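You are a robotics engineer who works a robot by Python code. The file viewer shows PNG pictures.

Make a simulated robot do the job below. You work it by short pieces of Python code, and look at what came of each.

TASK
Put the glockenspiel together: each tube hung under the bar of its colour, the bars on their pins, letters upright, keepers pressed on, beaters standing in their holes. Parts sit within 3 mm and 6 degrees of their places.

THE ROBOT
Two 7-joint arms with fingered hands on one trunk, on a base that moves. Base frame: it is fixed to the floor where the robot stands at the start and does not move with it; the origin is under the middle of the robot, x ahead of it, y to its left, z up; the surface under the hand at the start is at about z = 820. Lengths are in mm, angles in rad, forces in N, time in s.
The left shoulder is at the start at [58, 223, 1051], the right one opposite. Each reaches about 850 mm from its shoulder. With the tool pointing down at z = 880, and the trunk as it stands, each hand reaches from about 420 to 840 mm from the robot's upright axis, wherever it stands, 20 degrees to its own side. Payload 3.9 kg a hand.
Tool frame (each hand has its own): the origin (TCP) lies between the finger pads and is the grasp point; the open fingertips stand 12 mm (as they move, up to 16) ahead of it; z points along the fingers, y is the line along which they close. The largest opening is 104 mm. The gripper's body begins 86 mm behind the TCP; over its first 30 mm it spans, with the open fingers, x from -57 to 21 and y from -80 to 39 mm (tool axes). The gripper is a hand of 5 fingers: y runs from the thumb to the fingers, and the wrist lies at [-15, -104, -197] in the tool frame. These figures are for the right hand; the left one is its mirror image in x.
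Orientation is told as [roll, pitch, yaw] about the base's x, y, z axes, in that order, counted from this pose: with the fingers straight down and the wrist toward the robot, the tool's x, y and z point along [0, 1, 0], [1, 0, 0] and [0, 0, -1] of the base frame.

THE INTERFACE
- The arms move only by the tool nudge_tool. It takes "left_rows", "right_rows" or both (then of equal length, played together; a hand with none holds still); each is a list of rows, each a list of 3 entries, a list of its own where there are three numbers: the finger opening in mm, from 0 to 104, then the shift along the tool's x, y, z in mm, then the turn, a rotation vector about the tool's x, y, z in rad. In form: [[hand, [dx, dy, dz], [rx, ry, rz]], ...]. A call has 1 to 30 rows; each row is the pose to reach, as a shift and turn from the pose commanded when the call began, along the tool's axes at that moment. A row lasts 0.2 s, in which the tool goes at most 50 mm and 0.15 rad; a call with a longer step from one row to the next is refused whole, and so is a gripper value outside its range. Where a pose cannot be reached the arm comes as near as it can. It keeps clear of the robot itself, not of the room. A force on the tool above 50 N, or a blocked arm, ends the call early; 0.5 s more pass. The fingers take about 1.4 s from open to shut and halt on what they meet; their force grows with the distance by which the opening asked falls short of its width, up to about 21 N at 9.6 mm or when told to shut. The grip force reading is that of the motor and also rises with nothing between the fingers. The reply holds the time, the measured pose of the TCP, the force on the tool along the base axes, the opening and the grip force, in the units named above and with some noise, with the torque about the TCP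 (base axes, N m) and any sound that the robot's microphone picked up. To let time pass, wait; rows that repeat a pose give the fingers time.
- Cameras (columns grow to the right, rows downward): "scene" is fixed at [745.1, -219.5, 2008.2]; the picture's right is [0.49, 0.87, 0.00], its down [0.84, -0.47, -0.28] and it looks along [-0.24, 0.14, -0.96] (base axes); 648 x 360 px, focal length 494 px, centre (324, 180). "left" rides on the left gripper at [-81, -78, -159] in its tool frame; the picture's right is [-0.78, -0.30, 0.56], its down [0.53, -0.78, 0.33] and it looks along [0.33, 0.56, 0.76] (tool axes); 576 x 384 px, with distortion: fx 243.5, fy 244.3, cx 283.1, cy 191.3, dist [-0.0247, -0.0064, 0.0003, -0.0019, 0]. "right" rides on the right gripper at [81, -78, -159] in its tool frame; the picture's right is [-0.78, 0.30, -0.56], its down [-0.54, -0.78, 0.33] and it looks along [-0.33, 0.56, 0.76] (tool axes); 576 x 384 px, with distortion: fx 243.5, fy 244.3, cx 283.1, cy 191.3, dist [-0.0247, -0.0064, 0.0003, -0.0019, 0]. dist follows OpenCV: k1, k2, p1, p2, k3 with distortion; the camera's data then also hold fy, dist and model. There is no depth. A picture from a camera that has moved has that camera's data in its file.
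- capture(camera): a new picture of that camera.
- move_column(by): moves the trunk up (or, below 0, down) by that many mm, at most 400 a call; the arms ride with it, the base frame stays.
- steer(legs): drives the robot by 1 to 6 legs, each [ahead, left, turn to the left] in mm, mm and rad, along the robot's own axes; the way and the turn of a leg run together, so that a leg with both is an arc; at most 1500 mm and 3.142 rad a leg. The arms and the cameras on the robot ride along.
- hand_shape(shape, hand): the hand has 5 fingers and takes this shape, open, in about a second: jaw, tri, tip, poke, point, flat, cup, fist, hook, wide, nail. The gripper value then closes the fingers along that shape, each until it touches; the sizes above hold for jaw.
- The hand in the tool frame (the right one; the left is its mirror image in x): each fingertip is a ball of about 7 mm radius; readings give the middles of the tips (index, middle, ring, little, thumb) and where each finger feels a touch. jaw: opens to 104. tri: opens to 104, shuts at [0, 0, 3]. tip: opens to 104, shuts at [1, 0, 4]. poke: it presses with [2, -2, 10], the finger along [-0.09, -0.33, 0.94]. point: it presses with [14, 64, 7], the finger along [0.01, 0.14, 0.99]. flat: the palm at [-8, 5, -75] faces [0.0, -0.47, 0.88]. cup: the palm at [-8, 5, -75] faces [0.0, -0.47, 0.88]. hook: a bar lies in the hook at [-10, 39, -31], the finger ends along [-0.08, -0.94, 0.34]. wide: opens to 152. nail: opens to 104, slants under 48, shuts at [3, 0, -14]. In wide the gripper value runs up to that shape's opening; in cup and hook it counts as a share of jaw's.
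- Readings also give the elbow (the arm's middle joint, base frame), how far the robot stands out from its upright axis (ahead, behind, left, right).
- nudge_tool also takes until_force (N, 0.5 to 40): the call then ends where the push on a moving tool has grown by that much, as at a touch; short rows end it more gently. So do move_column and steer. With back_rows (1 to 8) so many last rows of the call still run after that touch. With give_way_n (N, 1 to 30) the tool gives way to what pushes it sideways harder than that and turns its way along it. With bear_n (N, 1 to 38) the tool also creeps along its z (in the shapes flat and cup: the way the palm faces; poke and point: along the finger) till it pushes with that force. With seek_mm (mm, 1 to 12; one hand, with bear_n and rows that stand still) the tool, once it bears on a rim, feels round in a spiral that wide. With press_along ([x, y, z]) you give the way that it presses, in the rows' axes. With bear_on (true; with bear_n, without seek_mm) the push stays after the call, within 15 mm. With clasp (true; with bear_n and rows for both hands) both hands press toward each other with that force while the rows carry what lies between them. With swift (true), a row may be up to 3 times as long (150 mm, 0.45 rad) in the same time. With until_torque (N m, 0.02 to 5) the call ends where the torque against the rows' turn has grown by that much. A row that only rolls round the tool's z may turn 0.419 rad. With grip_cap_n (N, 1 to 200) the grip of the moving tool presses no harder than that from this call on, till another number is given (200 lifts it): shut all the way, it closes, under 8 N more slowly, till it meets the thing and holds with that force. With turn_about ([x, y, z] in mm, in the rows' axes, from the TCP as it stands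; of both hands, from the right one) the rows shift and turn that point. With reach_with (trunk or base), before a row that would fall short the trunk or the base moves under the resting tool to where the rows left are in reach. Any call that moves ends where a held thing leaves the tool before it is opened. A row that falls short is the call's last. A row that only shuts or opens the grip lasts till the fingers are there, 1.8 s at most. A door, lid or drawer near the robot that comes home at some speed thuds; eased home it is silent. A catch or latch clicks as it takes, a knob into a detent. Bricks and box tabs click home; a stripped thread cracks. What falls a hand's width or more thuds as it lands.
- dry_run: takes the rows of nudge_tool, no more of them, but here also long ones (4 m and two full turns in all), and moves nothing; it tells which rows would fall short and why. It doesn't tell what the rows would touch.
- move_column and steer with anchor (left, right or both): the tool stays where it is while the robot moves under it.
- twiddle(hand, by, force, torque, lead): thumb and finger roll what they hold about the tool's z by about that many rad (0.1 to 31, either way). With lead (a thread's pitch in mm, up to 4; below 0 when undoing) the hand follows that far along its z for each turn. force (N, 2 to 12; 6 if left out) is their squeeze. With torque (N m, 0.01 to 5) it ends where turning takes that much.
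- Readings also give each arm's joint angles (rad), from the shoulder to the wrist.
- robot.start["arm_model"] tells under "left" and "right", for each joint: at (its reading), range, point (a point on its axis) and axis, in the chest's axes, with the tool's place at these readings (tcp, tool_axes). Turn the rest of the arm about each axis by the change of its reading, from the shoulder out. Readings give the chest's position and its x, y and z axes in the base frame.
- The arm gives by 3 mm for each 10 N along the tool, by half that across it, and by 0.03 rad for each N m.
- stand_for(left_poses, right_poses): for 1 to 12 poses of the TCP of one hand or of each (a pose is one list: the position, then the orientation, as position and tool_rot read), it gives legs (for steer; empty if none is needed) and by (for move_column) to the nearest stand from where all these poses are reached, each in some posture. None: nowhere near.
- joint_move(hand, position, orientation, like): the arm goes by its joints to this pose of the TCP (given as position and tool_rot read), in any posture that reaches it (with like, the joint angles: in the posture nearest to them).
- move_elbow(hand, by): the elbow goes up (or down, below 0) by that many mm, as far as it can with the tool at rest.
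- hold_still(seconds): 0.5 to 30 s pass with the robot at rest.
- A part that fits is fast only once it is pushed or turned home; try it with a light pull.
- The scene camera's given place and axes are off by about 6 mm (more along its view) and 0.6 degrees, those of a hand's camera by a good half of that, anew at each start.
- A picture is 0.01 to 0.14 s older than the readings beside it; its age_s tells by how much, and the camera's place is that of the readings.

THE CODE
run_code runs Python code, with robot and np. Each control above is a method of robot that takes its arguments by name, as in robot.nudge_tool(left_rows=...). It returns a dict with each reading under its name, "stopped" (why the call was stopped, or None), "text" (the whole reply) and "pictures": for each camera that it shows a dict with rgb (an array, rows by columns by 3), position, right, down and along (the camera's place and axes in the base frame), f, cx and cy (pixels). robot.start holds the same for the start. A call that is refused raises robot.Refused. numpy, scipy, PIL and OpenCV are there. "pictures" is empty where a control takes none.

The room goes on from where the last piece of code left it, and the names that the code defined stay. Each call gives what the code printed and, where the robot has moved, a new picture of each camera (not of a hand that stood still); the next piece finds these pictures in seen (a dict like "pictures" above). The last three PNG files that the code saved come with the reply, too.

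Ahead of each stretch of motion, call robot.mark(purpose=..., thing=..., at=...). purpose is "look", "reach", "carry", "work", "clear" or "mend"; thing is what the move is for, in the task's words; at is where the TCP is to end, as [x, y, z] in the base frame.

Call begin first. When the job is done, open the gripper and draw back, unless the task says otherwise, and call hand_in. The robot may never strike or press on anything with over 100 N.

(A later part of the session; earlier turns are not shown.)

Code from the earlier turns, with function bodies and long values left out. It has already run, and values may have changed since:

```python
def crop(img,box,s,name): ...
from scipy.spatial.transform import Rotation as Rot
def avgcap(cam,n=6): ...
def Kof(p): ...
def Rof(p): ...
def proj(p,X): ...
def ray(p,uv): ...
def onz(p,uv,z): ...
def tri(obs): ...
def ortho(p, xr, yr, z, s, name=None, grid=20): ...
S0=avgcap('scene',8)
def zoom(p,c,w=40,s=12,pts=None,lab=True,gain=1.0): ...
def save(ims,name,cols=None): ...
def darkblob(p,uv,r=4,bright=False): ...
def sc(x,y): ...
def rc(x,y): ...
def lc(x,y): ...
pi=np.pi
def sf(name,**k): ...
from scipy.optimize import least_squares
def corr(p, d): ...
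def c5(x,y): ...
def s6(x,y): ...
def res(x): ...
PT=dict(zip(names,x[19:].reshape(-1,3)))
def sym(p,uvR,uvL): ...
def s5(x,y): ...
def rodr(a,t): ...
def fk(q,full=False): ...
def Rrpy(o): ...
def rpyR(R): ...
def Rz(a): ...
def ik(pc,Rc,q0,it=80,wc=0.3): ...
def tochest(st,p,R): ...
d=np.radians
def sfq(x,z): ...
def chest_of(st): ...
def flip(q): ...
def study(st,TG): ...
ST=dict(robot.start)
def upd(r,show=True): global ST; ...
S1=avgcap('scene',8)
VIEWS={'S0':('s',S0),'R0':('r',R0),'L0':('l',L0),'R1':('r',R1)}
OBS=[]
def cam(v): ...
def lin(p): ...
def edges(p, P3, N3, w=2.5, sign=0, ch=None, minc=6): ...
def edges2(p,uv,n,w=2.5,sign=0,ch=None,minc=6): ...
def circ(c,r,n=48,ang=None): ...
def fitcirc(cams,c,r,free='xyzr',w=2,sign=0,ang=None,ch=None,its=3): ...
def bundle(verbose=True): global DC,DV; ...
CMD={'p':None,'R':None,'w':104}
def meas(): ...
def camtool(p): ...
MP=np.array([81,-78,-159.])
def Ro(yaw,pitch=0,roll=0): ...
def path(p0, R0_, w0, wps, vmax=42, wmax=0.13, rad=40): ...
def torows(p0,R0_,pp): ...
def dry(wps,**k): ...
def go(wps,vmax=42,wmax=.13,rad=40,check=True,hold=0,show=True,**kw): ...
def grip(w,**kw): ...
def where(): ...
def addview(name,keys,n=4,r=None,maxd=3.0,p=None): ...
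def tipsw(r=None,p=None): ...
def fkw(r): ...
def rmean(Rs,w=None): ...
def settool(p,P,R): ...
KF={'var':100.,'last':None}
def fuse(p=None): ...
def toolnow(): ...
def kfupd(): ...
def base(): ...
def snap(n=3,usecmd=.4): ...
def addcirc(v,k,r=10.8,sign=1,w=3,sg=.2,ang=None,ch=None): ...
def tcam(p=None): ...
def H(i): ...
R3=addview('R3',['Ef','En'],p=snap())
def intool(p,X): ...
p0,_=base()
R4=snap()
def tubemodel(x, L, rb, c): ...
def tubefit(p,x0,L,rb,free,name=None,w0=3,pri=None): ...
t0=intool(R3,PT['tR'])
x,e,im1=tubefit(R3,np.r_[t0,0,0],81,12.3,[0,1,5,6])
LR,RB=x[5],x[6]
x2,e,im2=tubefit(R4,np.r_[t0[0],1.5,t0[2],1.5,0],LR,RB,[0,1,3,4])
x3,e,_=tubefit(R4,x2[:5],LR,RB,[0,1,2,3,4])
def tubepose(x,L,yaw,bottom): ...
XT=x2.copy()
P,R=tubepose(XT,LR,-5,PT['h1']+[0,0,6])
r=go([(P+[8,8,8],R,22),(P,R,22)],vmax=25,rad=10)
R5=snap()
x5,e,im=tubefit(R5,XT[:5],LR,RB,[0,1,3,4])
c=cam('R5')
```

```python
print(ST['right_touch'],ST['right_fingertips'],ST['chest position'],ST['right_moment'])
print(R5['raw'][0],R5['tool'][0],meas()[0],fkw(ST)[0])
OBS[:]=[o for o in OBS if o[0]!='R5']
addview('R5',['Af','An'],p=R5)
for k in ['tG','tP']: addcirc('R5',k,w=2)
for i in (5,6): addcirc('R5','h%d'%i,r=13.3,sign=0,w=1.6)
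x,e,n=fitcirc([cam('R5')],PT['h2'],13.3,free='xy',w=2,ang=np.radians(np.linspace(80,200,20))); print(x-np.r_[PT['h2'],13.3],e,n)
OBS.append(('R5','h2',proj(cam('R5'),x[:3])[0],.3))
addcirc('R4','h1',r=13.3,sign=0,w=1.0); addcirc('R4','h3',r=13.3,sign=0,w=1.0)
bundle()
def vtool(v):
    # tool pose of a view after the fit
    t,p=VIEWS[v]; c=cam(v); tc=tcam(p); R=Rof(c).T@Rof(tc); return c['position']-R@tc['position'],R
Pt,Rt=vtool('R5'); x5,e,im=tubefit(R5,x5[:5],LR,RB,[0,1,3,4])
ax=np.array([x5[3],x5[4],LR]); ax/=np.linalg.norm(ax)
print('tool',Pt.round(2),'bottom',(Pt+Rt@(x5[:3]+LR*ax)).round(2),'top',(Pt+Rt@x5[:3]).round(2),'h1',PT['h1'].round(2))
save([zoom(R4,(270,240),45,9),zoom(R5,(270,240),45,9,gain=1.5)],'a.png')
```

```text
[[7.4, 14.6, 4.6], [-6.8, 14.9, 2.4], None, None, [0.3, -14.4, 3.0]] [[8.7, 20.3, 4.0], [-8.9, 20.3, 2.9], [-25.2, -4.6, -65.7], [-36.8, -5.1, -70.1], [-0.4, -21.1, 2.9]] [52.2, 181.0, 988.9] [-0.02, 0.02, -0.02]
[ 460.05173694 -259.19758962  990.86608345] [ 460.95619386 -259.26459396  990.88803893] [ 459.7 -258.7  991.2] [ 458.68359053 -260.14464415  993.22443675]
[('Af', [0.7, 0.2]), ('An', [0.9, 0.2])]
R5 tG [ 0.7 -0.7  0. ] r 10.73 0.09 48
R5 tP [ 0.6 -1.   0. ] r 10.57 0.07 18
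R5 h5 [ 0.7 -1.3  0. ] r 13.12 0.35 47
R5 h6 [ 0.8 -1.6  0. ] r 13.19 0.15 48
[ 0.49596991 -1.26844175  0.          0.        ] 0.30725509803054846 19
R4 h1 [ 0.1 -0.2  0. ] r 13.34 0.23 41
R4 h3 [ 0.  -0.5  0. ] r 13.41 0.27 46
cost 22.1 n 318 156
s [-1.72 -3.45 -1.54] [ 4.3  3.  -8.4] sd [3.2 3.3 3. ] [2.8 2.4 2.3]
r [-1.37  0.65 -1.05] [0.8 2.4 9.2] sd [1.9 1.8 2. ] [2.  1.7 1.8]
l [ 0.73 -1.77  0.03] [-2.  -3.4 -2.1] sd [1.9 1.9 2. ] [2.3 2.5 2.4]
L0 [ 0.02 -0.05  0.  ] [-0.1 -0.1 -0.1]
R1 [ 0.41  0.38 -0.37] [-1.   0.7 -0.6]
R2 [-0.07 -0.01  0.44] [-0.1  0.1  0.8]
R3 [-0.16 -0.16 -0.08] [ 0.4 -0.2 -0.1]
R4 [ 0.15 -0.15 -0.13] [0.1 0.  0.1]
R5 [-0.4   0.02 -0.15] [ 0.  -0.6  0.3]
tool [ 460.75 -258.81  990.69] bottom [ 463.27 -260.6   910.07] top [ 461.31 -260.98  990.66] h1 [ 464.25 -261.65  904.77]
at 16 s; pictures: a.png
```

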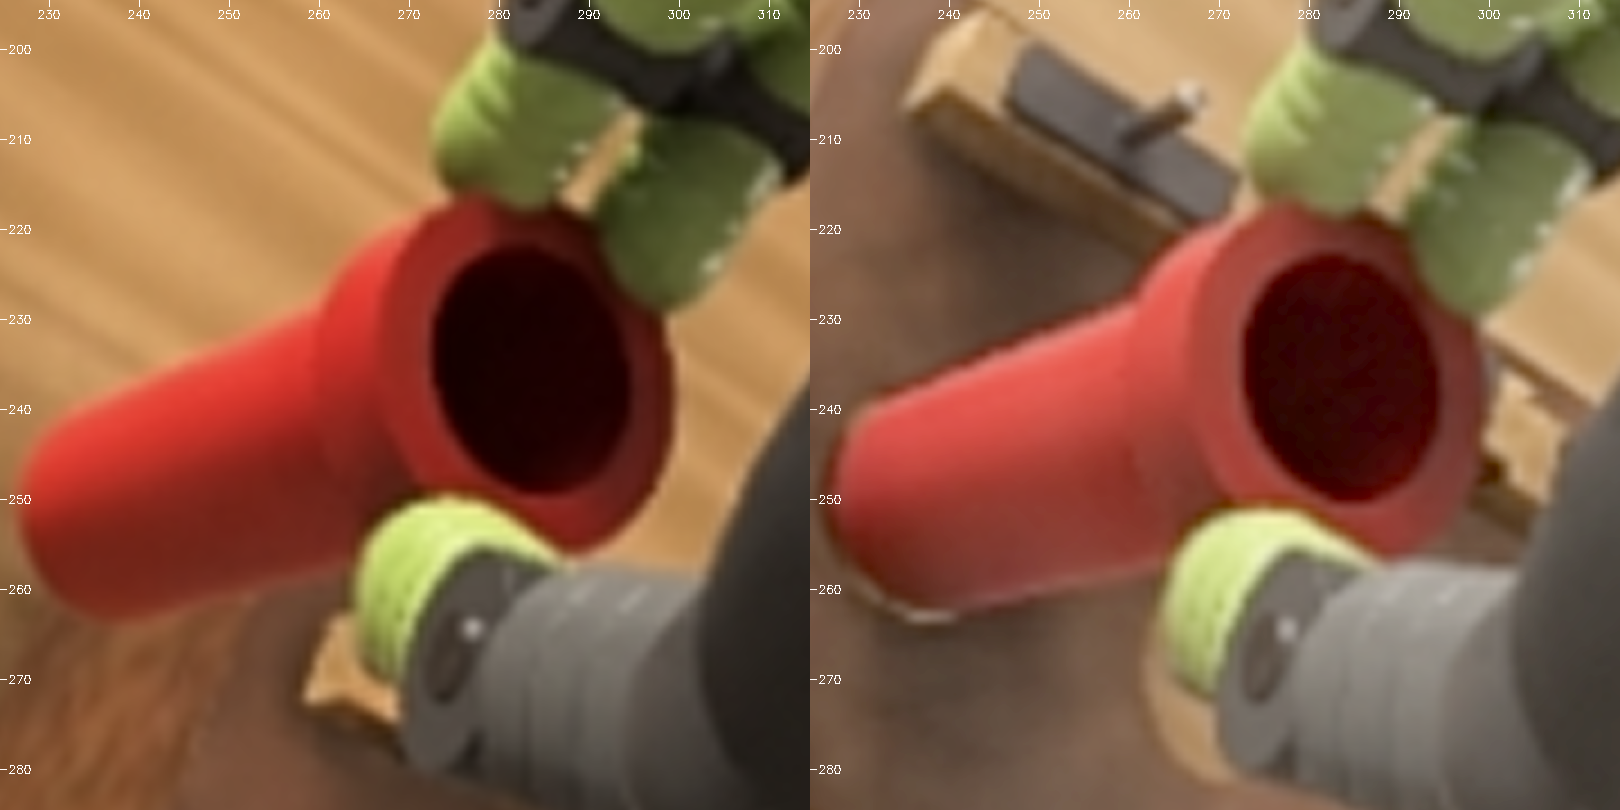

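```python
def setcmd(P,R): CMD['p'],CMD['R']=np.array(P),np.array(R); KF['last']=ST['clock']; KF['var']=.3
setcmd(Pt,Rt)
P,R=tubepose(x5,LR,-5,PT['h1']+[0,0,3])
r=go([(P,R,22),(P-[0,0,16],R,22)],vmax=4,rad=0,until_force=2.0); where()
print(P)
R6=snap(); x6,e,im=tubefit(R6,x5[:5],LR,RB,[0,1,3,4]); print(x6.round(2),e)
save([zoom(R6,(260,245),50,9,gain=1.3)],'a.png')
```

```text
t 17.9 stop stopped in row 5 (right hand): the force on the tool changed by as much as was asked; the commanded pose now lies on the row's line, as far along as the tool got | p [466.6, -259.9, 983.2] o [-2.1  0.1 -4.9] F [0.0, 0.3, 0.8] w 26.8 9.9 | q [2.129, 1.758, -1.065, 1.974, -1.648, 1.759, -2.714] el [163.0, -354.4, 973.6]
    right joints allow a turn about the tool's z of : [0.524, -0.175]
tool [ 465.7 -260.6  983.2] [-2.09  0.13 -4.86] | cmd None
[ 463.68803914 -259.47984297  988.42235976]
[-2.01  0.99  0.11  2.64 -1.38 80.62 12.83] 0.08662262949855579
at 18 s; pictures: scene, right, a.png
```

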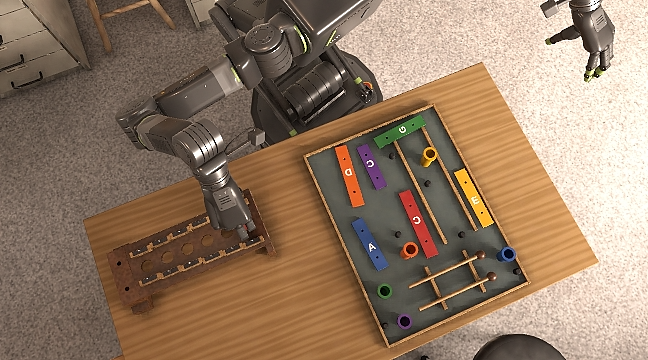

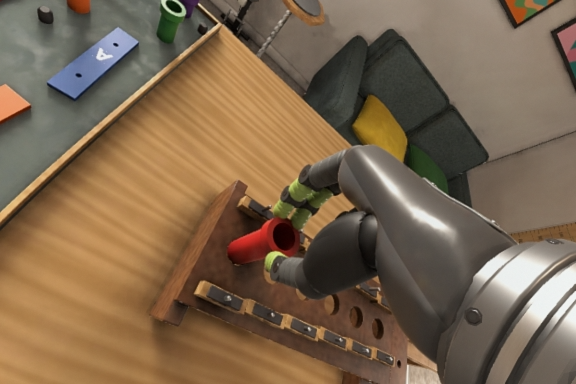

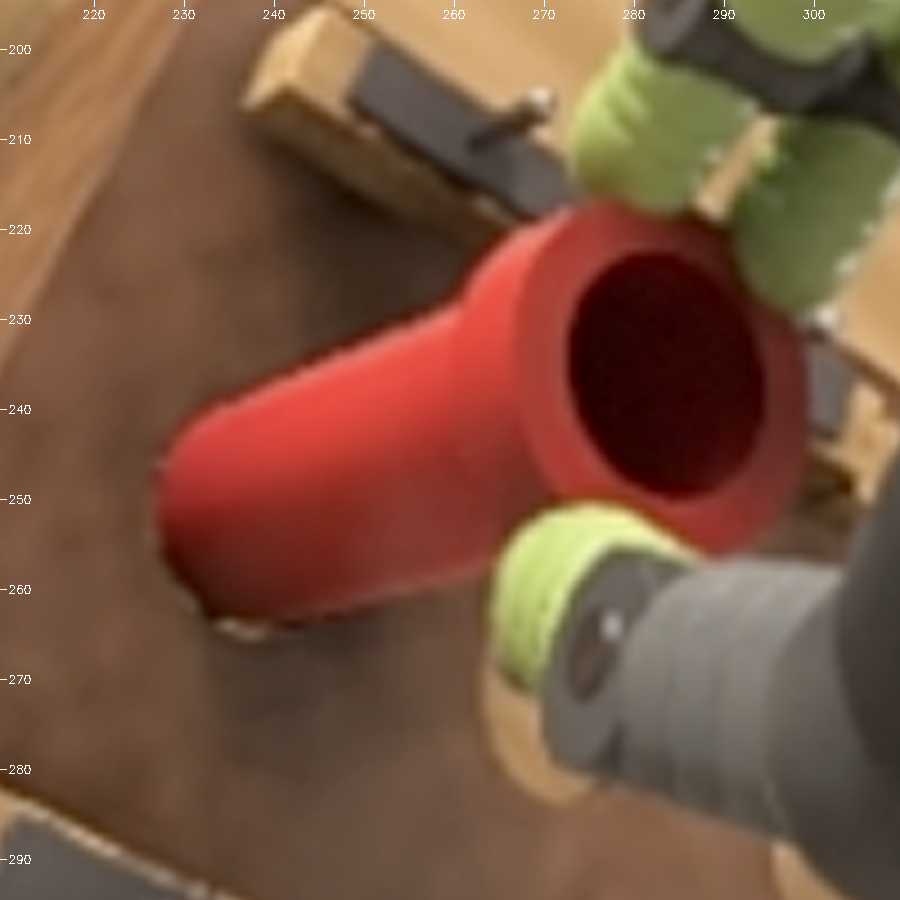

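```python
addview('R6',['Af','An'],p=R6)
addcirc('R6','tG',w=2)
for i in (5,6): addcirc('R6','h%d'%i,r=13.3,sign=0,w=1.6)
x,e,n=fitcirc([cam('R6')],PT['h2'],13.3,free='xy',w=2,ang=np.radians(np.linspace(80,200,20))); print(x-np.r_[PT['h2'],13.3],e,n)
OBS.append(('R6','h2',proj(cam('R6'),x[:3])[0],.3))
bundle()
Pt,Rt=vtool('R6'); x6,e,im=tubefit(R6,x6[:5],LR,RB,[0,1,3,4])
ax=np.array([x6[3],x6[4],LR]); ax/=np.linalg.norm(ax); bot=Pt+Rt@(x6[:3]+LR*ax)
print('tool',Pt.round(2),'bottom',bot.round(2),'top',(Pt+Rt@x6[:3]).round(2),'h1',PT['h1'].round(2))
print('bottom ray on deck',onz(cam('R6'),proj(cam('R6'),bot),PT['h1'][2]))
save([zoom(R6,(238,252),20,22,gain=1.6,pts=proj(cam('R6'),circ(PT['h1'],13.3,24)[0]))],'a.png')
```

```text
[('Af', [0.7, 0.4]), ('An', [1.0, 0.4])]
R6 tG [ 0.  -1.1  0. ] r 10.65 0.07 38
R6 h5 [-0.  -0.9  0. ] r 13.11 0.22 48
R6 h6 [-0.  -1.2  0. ] r 13.1 0.18 48
[ 0.10722025 -0.62613023  0.          0.        ] 0.3299687977105584 20
cost 23.3 n 336 162
s [-1.74 -3.62 -1.9 ] [ 4.1  2.9 -8.7] sd [3.2 3.3 2.9] [2.7 2.3 2.2]
r [-1.41  0.71 -1.19] [1.2 2.3 8.9] sd [1.9 1.8 2. ] [2.  1.7 1.7]
l [ 0.74 -1.69 -0.11] [-2.1 -3.6 -2.4] sd [1.9 1.9 2. ] [2.3 2.4 2.3]
R1 [ 0.44  0.41 -0.36] [-1.1  0.7 -0.6]
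R2 [-0.08 -0.    0.45] [-0.1  0.1  0.8]
R3 [-0.18 -0.17 -0.07] [ 0.4 -0.2 -0.1]
R4 [ 0.23 -0.15 -0.06] [-0.   0.3  0.1]
R5 [-0.29  0.03 -0.07] [-0.2 -0.3  0.3]
R6 [-0.23 -0.04 -0.18] [ 0.6 -0.8 -0.1]
tool [ 465.65 -260.17  983.19] bottom [ 464.86 -262.31  902.55] top [ 466.44 -262.21  983.15] h1 [ 464.26 -261.77  904.78]
bottom ray on deck [[ 464.19566151 -261.3987774   904.7808477 ]]
at 18 s; pictures: a.png
```

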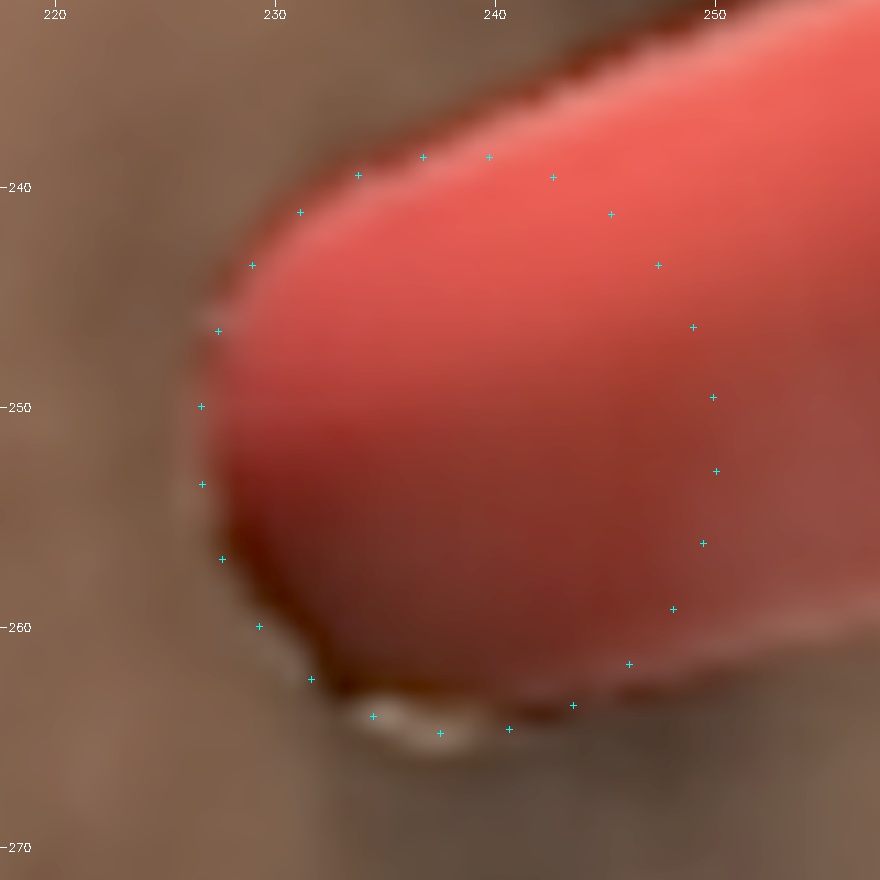

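```python
setcmd(Pt,Rt)
P=Pt+[-2.2,-0.3,0.3]
r=go([(P,Rt,22)],hold=1)
r=go([(P-[0,0,15],Rt,22)],vmax=4,rad=0,until_force=2.5); where()
R7=snap(); x7,e,im=tubefit(R7,x6[:5],LR,RB,[0,1,3,4]); print(x7.round(2),e)
save([zoom(R7,(260,245),50,9,gain=1.3)],'a.png')
```

```text
t 18.5 stop None | p [463.4, -260.9, 983.8] o [-2.1  0.  -4.9] F [-0.7, -0.2, -0.4] w 27.0 9.3 | q [2.131, 1.763, -1.059, 1.977, -1.644, 1.761, -2.716] el [158.7, -353.9, 975.5]
    right joints allow a turn about the tool's z of : [0.524, -0.175]
t 20.1 stop None | p [464.6, -258.8, 967.6] o [-2.1  0.  -4.9] F [0.9, 0.4, -0.4] w 27.1 9.7 | q [2.11, 1.799, -1.094, 2.011, -1.646, 1.703, -2.709] el [149.0, -359.9, 968.8]
    right joints allow a turn about the tool's z of : [0.524, -0.175]
tool [ 463.7 -259.7  968.6] [-2.08  0.01 -4.86] | cmd (array([ 463.4, -260.5,  968.5]), array([-2.05,  0.13, -4.83]))
[-1.92  1.03  0.11  0.87  0.61 80.62 12.83] 0.1458948475233819
at 20 s; pictures: scene, right, a.png
```

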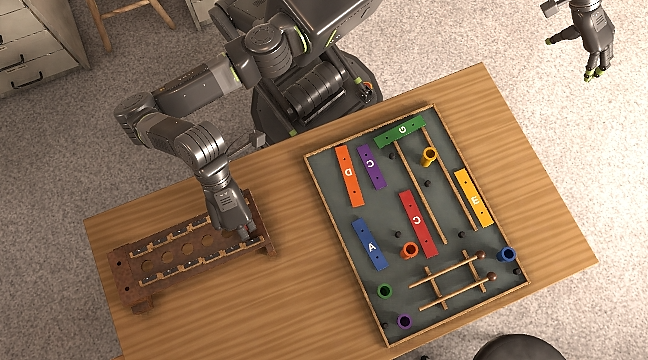

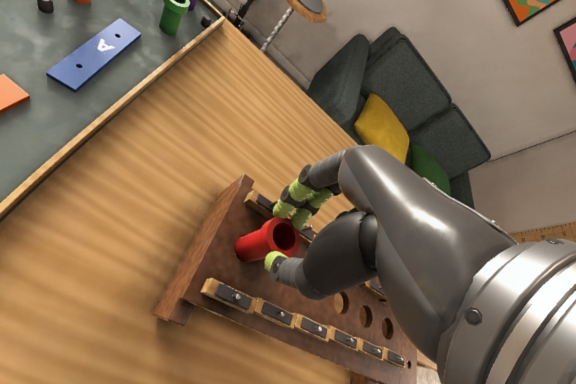

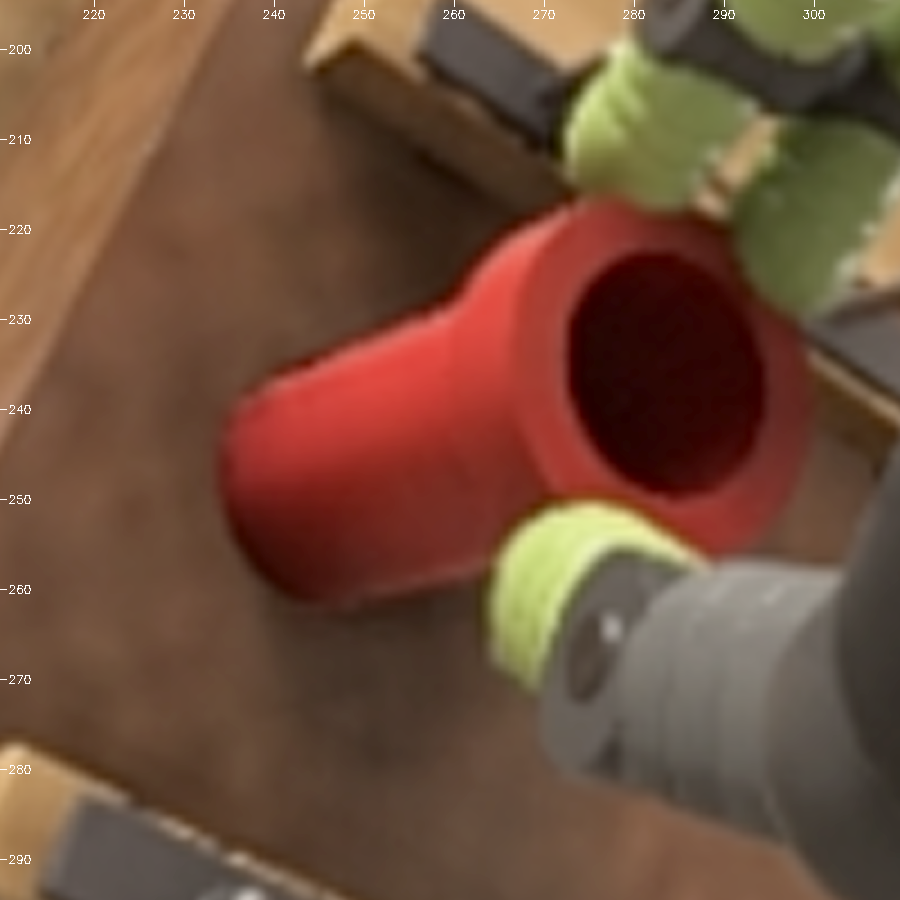

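```python
def onplane(c,uv,n,d0):
    v=ray(c,uv)[0]; n=np.array(n,float); t=(d0-c['position']@n)/(v@n); return c['position']+t*v
tc=tcam()
print('idx dip',onplane(tc,(284,195),[1,0,0],16).round(1),'thumb',onplane(tc,(276,265),[1,0,0],8).round(1))
p0,R0_=base()
r=go([(np.r_[p0[:2],925],R0_,22)],vmax=12,until_force=3)
if not r['stopped']: r=go([(np.r_[p0[:2],911],R0_,22)],vmax=3,until_force=2.5)
where(); print(r['right_touch'])
R8=snap()
save([zoom(R8,(270,245),70,7,gain=1.3)],'a.png')
```

```text
idx dip [ 16.   25.  -12.9] thumb [  8.  -30.3 -20.9]
t 22.3 stop None | p [463.3, -261.5, 925.3] o [-2.1  0.  -4.8] F [0.7, 1.2, -0.1] w 27.1 9.8 | q [2.058, 1.902, -1.196, 2.089, -1.665, 1.541, -2.705] el [117.1, -353.5, 966.5]
    right joints allow a turn about the tool's z of : [0.873, -0.175]
t 24.2 stop stopped in row 7 (right hand): the force on the tool changed by as much as was asked; the commanded pose now lies on the row's line, as far along as the tool got | p [465.5, -259.9, 917.2] o [-2.1  0.  -4.8] F [-0.6, 0.6, 1.3] w 27.1 10.1 | q [2.044, 1.915, -1.216, 2.101, -1.676, 1.51, -2.7] el [113.1, -355.2, 968.5]
    right joints allow a turn about the tool's z of : [0.873, -0.175]
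tool [ 463.6 -261.1  916.8] [-2.13  0.01 -4.83] | cmd None
[[8.5, 16.2, 4.7], [-6.6, 15.1, 3.8], None, None, [-0.2, -14.8, 3.2]]
at 24 s; pictures: scene, right, a.png
```

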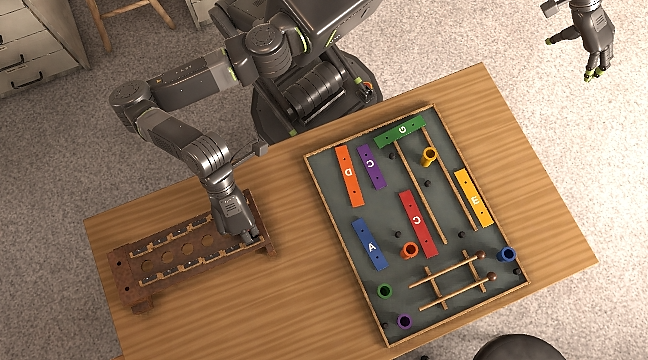

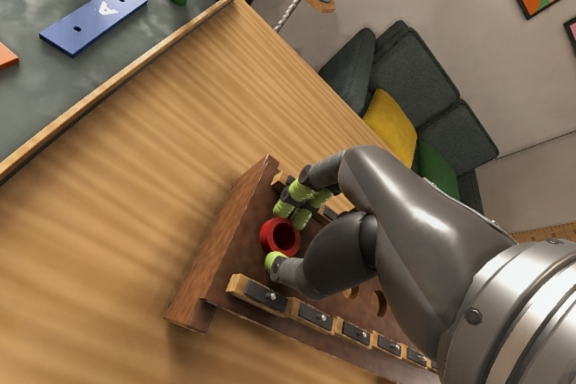

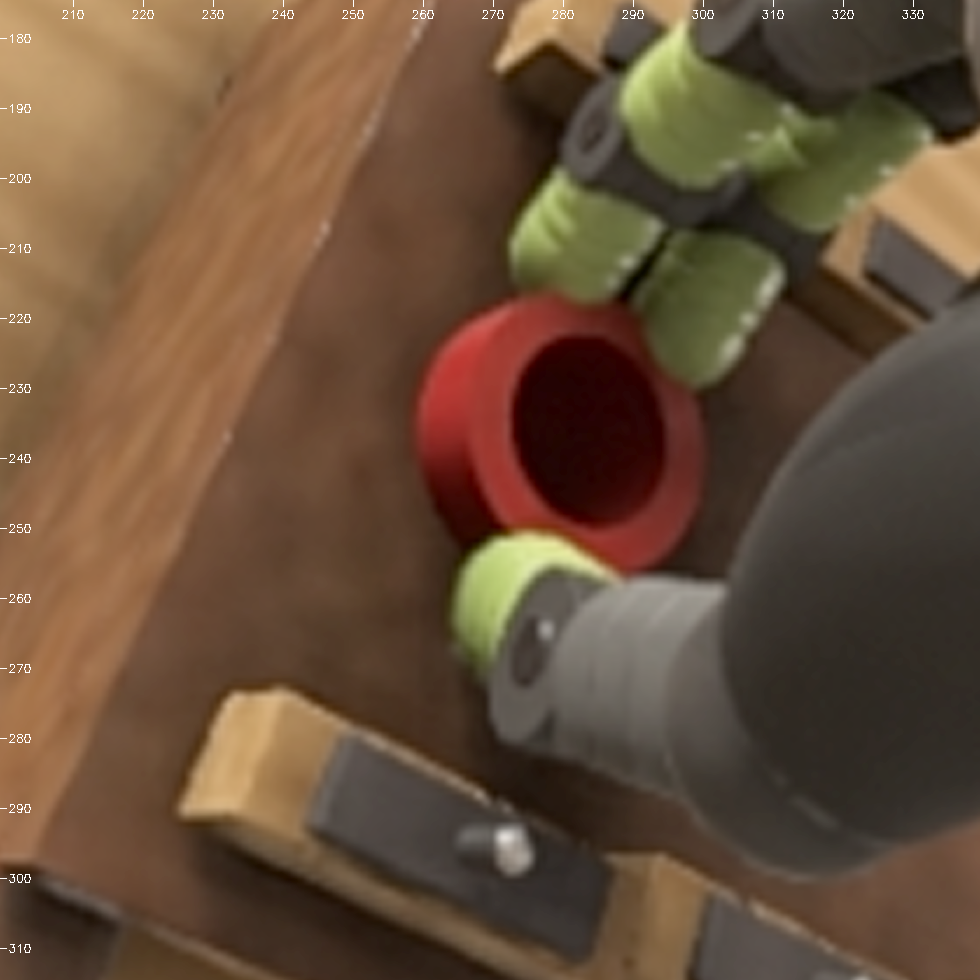

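```python
VIEWS['R8']=('r',R8); VIEWS['R7']=('r',R7)
TG0=np.array([-1.9,1.0,0.0])
def release(w,thing,up=45):
    p0,R0_=base(); robot.mark(purpose='clear',thing=thing,at=(p0+[0,0,up]).round().tolist())
    r=upd(robot.nudge_tool(right_rows=[[w,[0,0,0],[0,0,0]]])); CMD['w']=w; return p0,R0_
def totube(k,name,yaw,via,wopen=50):
    R=Ro(yaw); P=PT[k]-R@TG0
    robot.mark(purpose='reach',thing=name,at=P.round().tolist())
    r=go(via+[(P+[0,0,40],R,wopen+4),(P,R,wopen)],rad=25,hold=1); where()
    p=snap(); x,e,n=fitcirc([tcam(p)],intool(p,PT[k]),10.95,free='xy',sign=1,w=4); print('tube in tool',x.round(2),e)
    return p,x
p0,R0_=release(37,'red tube')
R9,x=totube('tO','orange tube',5,[(p0+[0,0,50],R0_,37),([600,-100,985],Ro(0),50)])
S2=avgcap('scene',4)
save([zoom(R9,(270,240),45,9),ortho(cam(S2),(370,550),(-400,-210),917,4.2,None,20)],'a.png')
```

```text
t 25.7 stop None | p [462.9, -259.4, 916.5] o [-2.   0.1 -4.8] F [-3.4, 0.3, 1.6] w 37.1 0.0 | q [2.044, 1.916, -1.216, 2.103, -1.676, 1.51, -2.698] el [112.2, -351.6, 964.7]
    right joints allow a turn about the tool's z of : [0.873, -0.175]
t 29.5 stop None | p [694.7, 37.2, 899.5] o [-0.1  0.4  5.1] F [0.1, 0.4, -0.4] w 51.2 0.1 | q [1.911, 0.852, -1.264, 1.588, -2.002, 1.485, -2.334] el [411.8, -210.9, 994.7]
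    right joints allow a turn about the tool's z of : [1.92, -0.524]
tool [693.7  37.4 899.7] [-0.    0.32  5.09] | cmd (array([693.5,  36.9, 902.6]), array([0., 0., 5.]))
tube in tool [-0.64 -0.36 -2.31 10.95] 0.6257370502547768
at 30 s; pictures: scene, right, a.png
```

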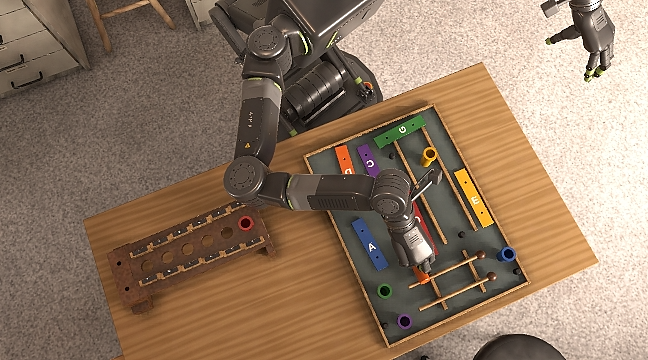

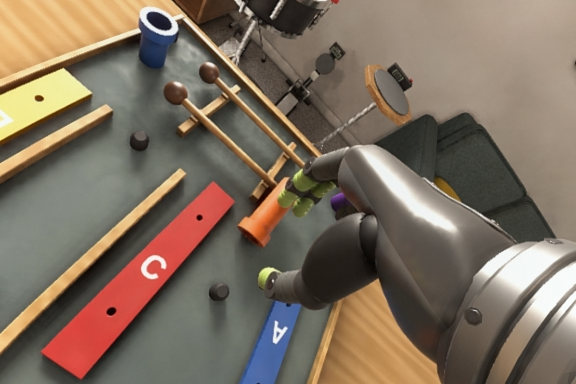

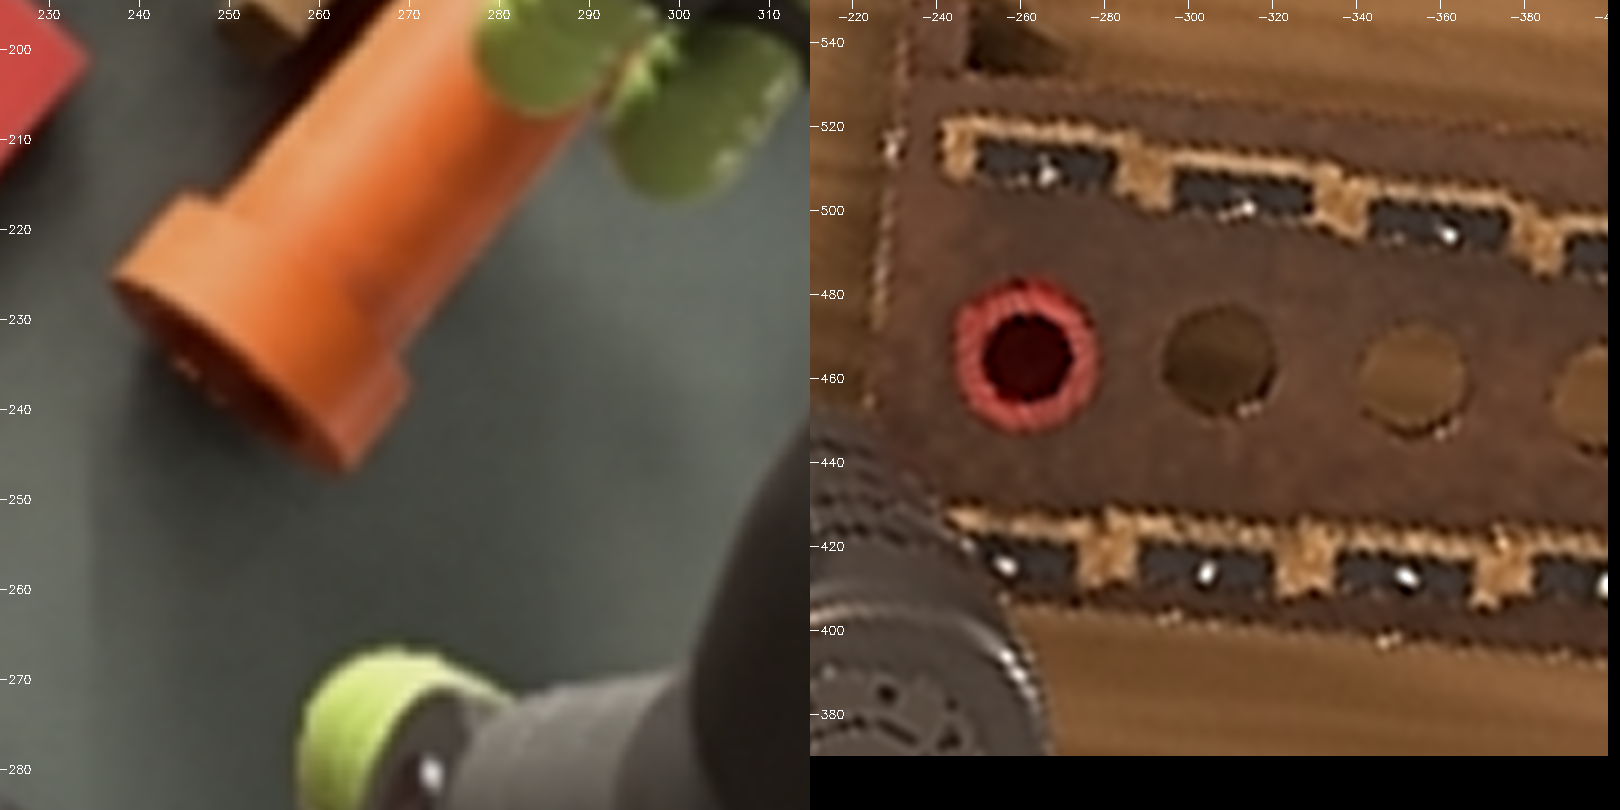

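```python
addview('R9',['Cf','Cn','Ef'],p=R9); addcirc('R9','tB',w=3)
bundle(False)
save([ortho(cam('R9'),(620,880),(-100,240),844,2.6,None,20),ortho(cam(S2),(620,880),(-100,240),844,2.6,None,20)],'a.png')
save([zoom(R9,(265,185),75,7,gain=1.3)],'b.png')
save([zoom(S0,(420,272),35,12),zoom(S2,(420,272),35,12)],'c.png')
```

```text
[('Cf', [1.4, 0.1]), ('Cn', [2.0, 0.2]), ('Ef', [2.1, 0.4])]
R9 tB [ 1.6 -0.7  0. ] r 10.85 0.13 48
at 30 s; pictures: a.png, b.png, c.png
```

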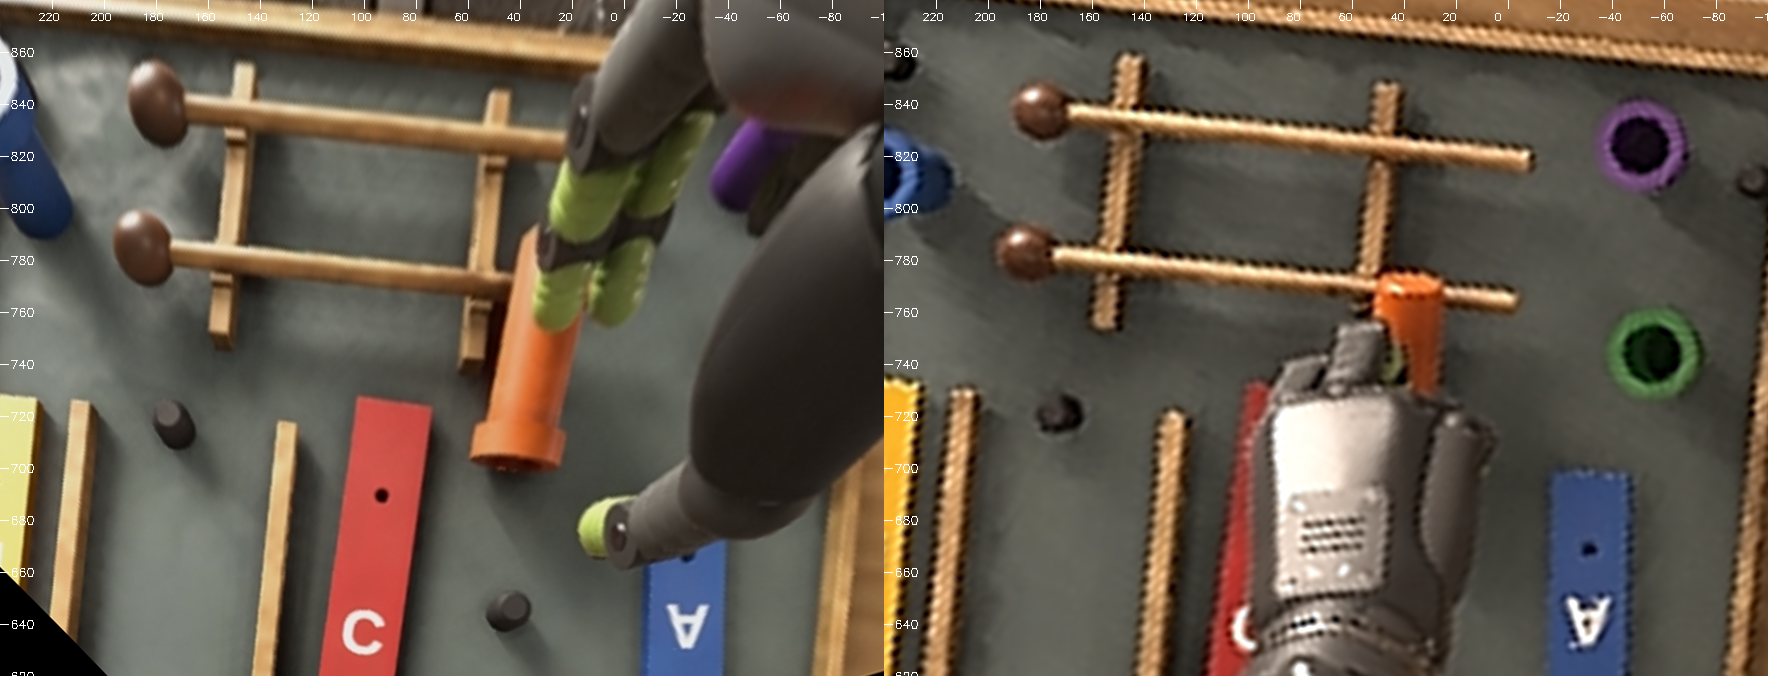

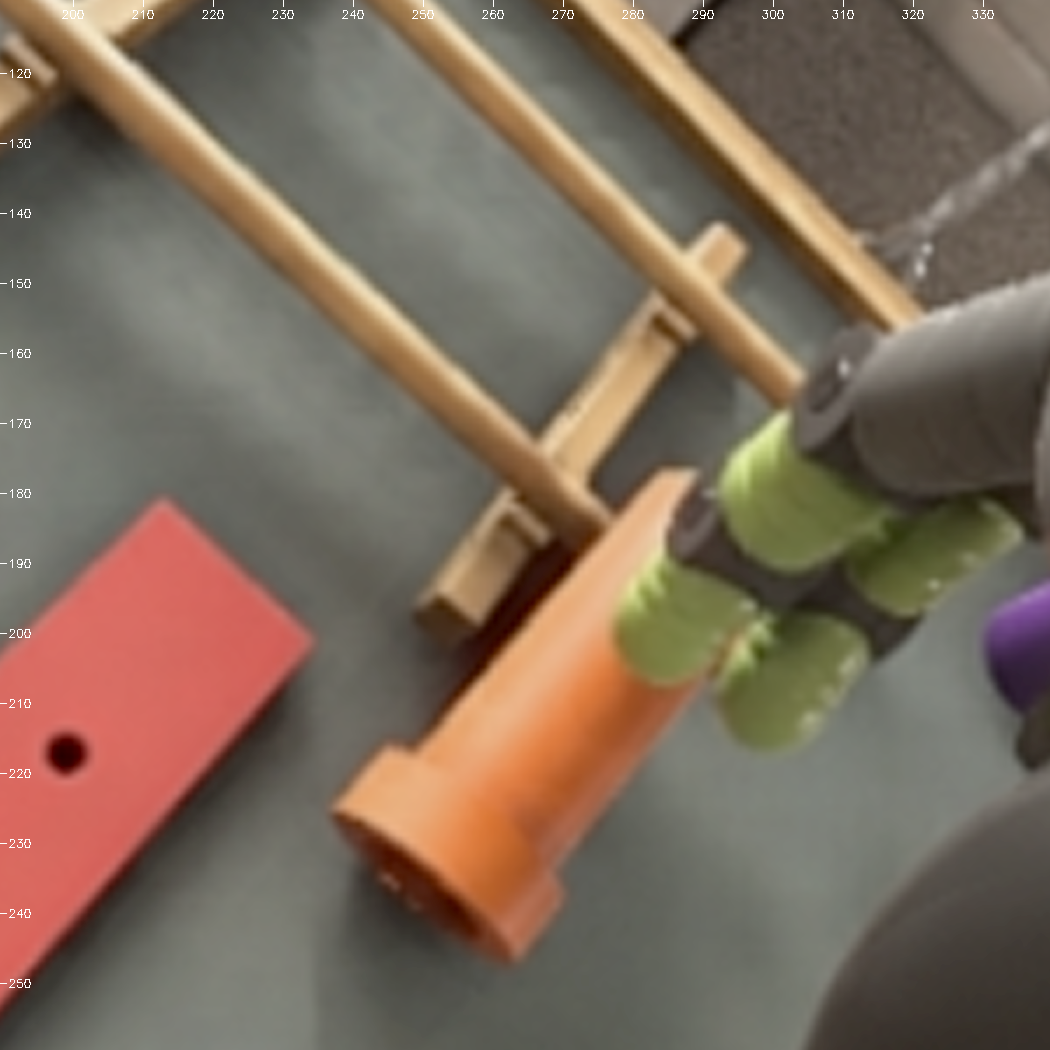

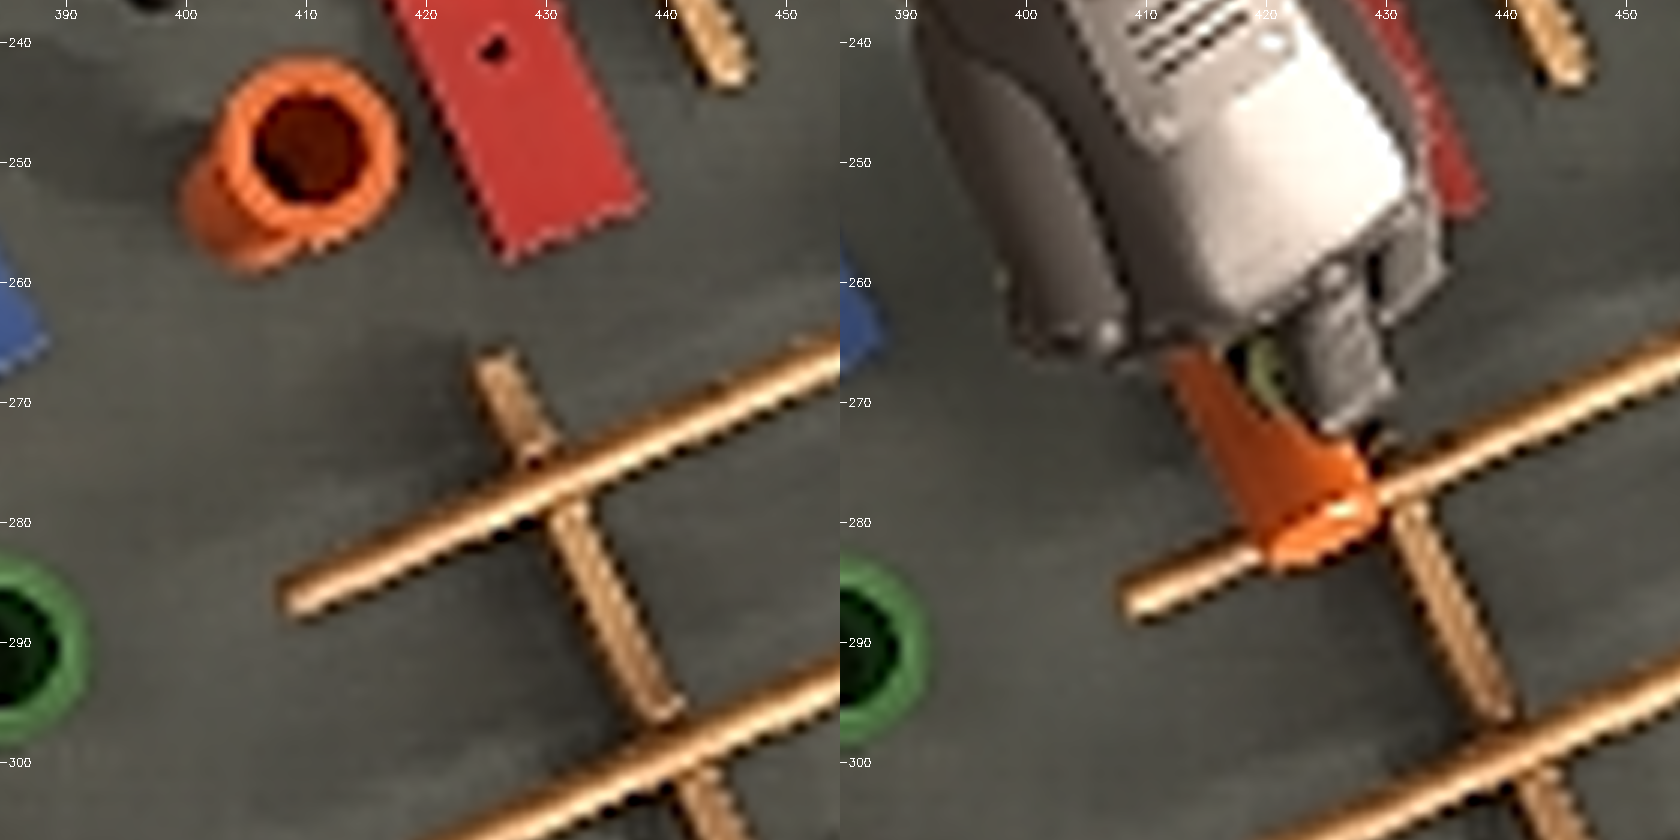

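```python
c9=cam('R9'); cs=cam(S2)
mouth=onz(c9,(250,235.5),847.5)[0]; print(mouth)
for z in (856,860,864): 
    b=onz(cs,(423.8,280.3),z)[0]; print(z,b.round(1),np.linalg.norm(b-mouth).round(1),proj(c9,b).round(1))
def tubew(x):
    top=x[:3]; ax=np.array([np.cos(x[3])*np.cos(x[4]),np.sin(x[3])*np.cos(x[4]),np.sin(x[4])]); e1=np.cross([0,0,1],ax); e1/=np.linalg.norm(e1); e2=np.cross(ax,e1)
    a=np.linspace(0,2*pi,24,endpoint=False); N=np.outer(np.cos(a),e1)+np.outer(np.sin(a),e2)
    return np.r_[top+16.75*N,top+12*ax+16.75*N,top+71*ax+12.8*N],ax
b=onz(cs,(423.8,280.3),861)[0]; a=(b-mouth)/np.linalg.norm(b-mouth)
XO=np.r_[mouth,np.arctan2(a[1],a[0]),np.arcsin(a[2])]; print(XO[:3],np.degrees(XO[3:]))
save([zoom(R9,(268,210),45,9,pts=proj(c9,tubew(XO)[0])),zoom(S2,(420,272),20,20,pts=proj(cs,tubew(XO)[0]))],'a.png')
def chestnow(): 
    Rc=np.array(ST['chest axes']).T; u,_,vt=np.linalg.svd(Rc); return np.array(ST['chest position']),u@vt
def ikw(P,R,q0,wc=.3):
    c,Rc=chestnow(); q,e,er=ik(Rc.T@(np.array(P)-c),Rc.T@R,q0,wc=wc); el=c+Rc@fk(q,True)[2][3]
    return q,e,er,el
aO=tubew(XO)[1]; hd=XO[3]
def Rtilt(hd,dep,idxlow=True):
    z=np.array([np.cos(hd)*np.cos(dep),np.sin(hd)*np.cos(dep),-np.sin(dep)]); y=np.array([-np.sin(hd),np.cos(hd),0])*(1 if idxlow else -1)
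    return np.array([np.cross(y,z),y,z]).T
Rg=Rtilt(hd,d(45)); Pg=XO[:3]+6*aO-3.5*Rg[:,2]
qB=flip(ST['right_joint angles']); print(qB)
for P,R in [(Pg,Rg),(Pg+[-20,0,140],Rg),([460,-308,985],Rtilt(d(85),d(33),False)),([460,-308,945],Rtilt(d(85),d(33),False))]:
    q,e,er,el=ikw(P,R,qB); print(np.round(P),q.round(2),round(e,1),round(er,3),el.round())
def simj(qa,qb):
    c,Rc=chestnow()
    for t in np.linspace(0,1,9):
        p,R,pts,_=fk(qa+(qb-qa)*t,True); print(round(t,2),(c+Rc@p).round(),'cam',(c+Rc@(p+R@MP)).round(),'wr',(c+Rc@pts[5]).round(),'el',(c+Rc@pts[3]).round())
qa=ikw([680,37,985],Ro(5),ST['right_joint angles'],0)[0]; qb=ikw(Pg+[-20,0,140],Rg,qB)[0]; simj(qa,qb)
```

```text
[701.02189949  43.86792113 847.5       ]
856 [768.4  33.7 856. ] 68.6 [[287.1 188.3]]
860 [768.3  32.8 860. ] 69.3 [[289.7 187.6]]
864 [768.2  31.9 864. ] 70.2 [[292.4 186.8]]
[701.02189949  43.86792113 847.5       ] [-9.52283146 11.20164667]
[ 1.911       0.852      -1.264       1.588       1.13959265 -1.485
  0.80759265]
[704.  43. 851.] [ 1.56  1.05 -1.1   1.8   1.19 -0.88 -0.69] 0.0 0.0 [ 366. -260.  931.]
[684.  43. 991.] [ 1.87  1.   -1.05  1.75  1.38 -1.17 -0.7 ] 0.0 0.0 [ 382. -247.  988.]
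[ 460 -308  985] [ 2.2   1.98 -1.37  1.44  2.32 -1.45  0.26] 0.0 0.0 [ 100. -352.  940.]
[ 460 -308  945] [ 2.24  2.03 -1.5   1.48  2.33 -1.39  0.18] 0.0 0.0 [  88. -348.  927.]
0.0 [680.  37. 985.] cam [ 595.  111. 1144.] wr [ 577.   13. 1182.] el [ 415. -194. 1032.]
0.12 [ 640.  147. 1016.] cam [ 578.  111. 1197.] wr [ 574.    6. 1176.] el [ 412. -201. 1026.]
0.25 [ 595.  211. 1103.] cam [ 583.   77. 1243.] wr [ 5.700e+02 -1.000e+00  1.171e+03] el [ 409. -208. 1019.]
0.38 [ 583.  211. 1210.] cam [ 613.   24. 1256.] wr [ 566.   -7. 1165.] el [ 405. -214. 1013.]
0.5 [ 622.  161. 1285.] cam [ 649.  -20. 1221.] wr [ 561.  -14. 1160.] el [ 401. -221. 1008.]
0.62 [ 692.   97. 1289.] cam [ 661.  -39. 1153.] wr [ 556.  -20. 1155.] el [ 397. -228. 1002.]
0.75 [ 750.   51. 1216.] cam [ 634.  -32. 1084.] wr [ 551.  -26. 1150.] el [ 392. -234.  997.]
0.88 [ 753.   38. 1100.] cam [ 574.  -15. 1044.] wr [ 546.  -33. 1146.] el [ 387. -240.  992.]
1.0 [684.  43. 991.] cam [ 504.   -6. 1046.] wr [ 540.  -38. 1141.] el [ 382. -247.  988.]
at 30 s; pictures: a.png
```

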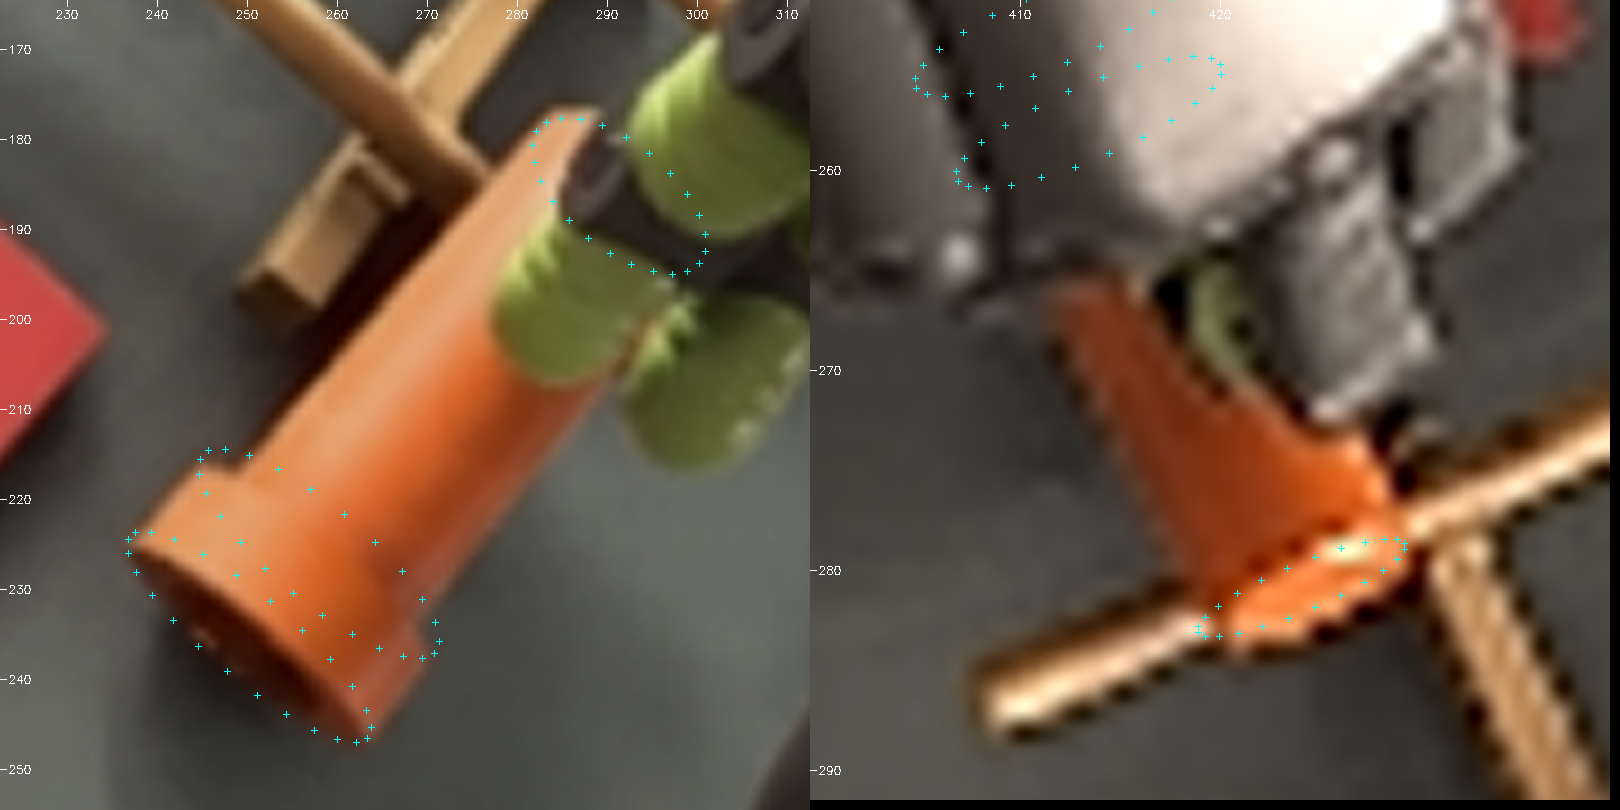

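```python
robot.mark(purpose='mend',thing='orange tube',at=Pg.round().tolist())
p0,R0_=base()
r=go([(p0+[-10,0,90],R0_,56)])
Pj=Pg+[-20,0,130]
q,e,er,el=ikw(Pj,Rg,[2.2,1.0,-1.7,1.75,0.7,-0.9,-0.5],0); print(q.round(2),e,el)
try:
    r=upd(robot.joint_move(hand='right',position=Pj.tolist(),orientation=rpyR(Rg).tolist(),like=q.tolist())); CMD['p']=None
except robot.Refused as ex: print('refused',ex)
```

```text
t 31.0 stop None | p [685.6, 39.3, 991.6] o [-0.1  0.4  5.1] F [0.5, -0.4, 0.2] w 54.5 0.1 | q [2.077, 0.777, -1.211, 1.468, -1.925, 1.644, -2.41] el [415.4, -186.7, 1035.5]
    right joints allow a turn about the tool's z of : [1.745, -0.524]
[ 2.26  1.06 -1.61  1.76  1.53 -0.92 -0.67] 1.7053025658242404e-13 [ 355.94434614 -262.73499063 1043.90638365]
t 35.9 stop None | p [683.9, 43.0, 982.2] o [-45.3  -0.1  80.5] F [0.3, 0.9, -0.4] w 54.6 0.1 | q [2.239, 1.068, -1.562, 1.775, 1.511, -0.941, -0.661] el [355.7, -264.2, 1039.8]
at 36 s; pictures: scene, right
```

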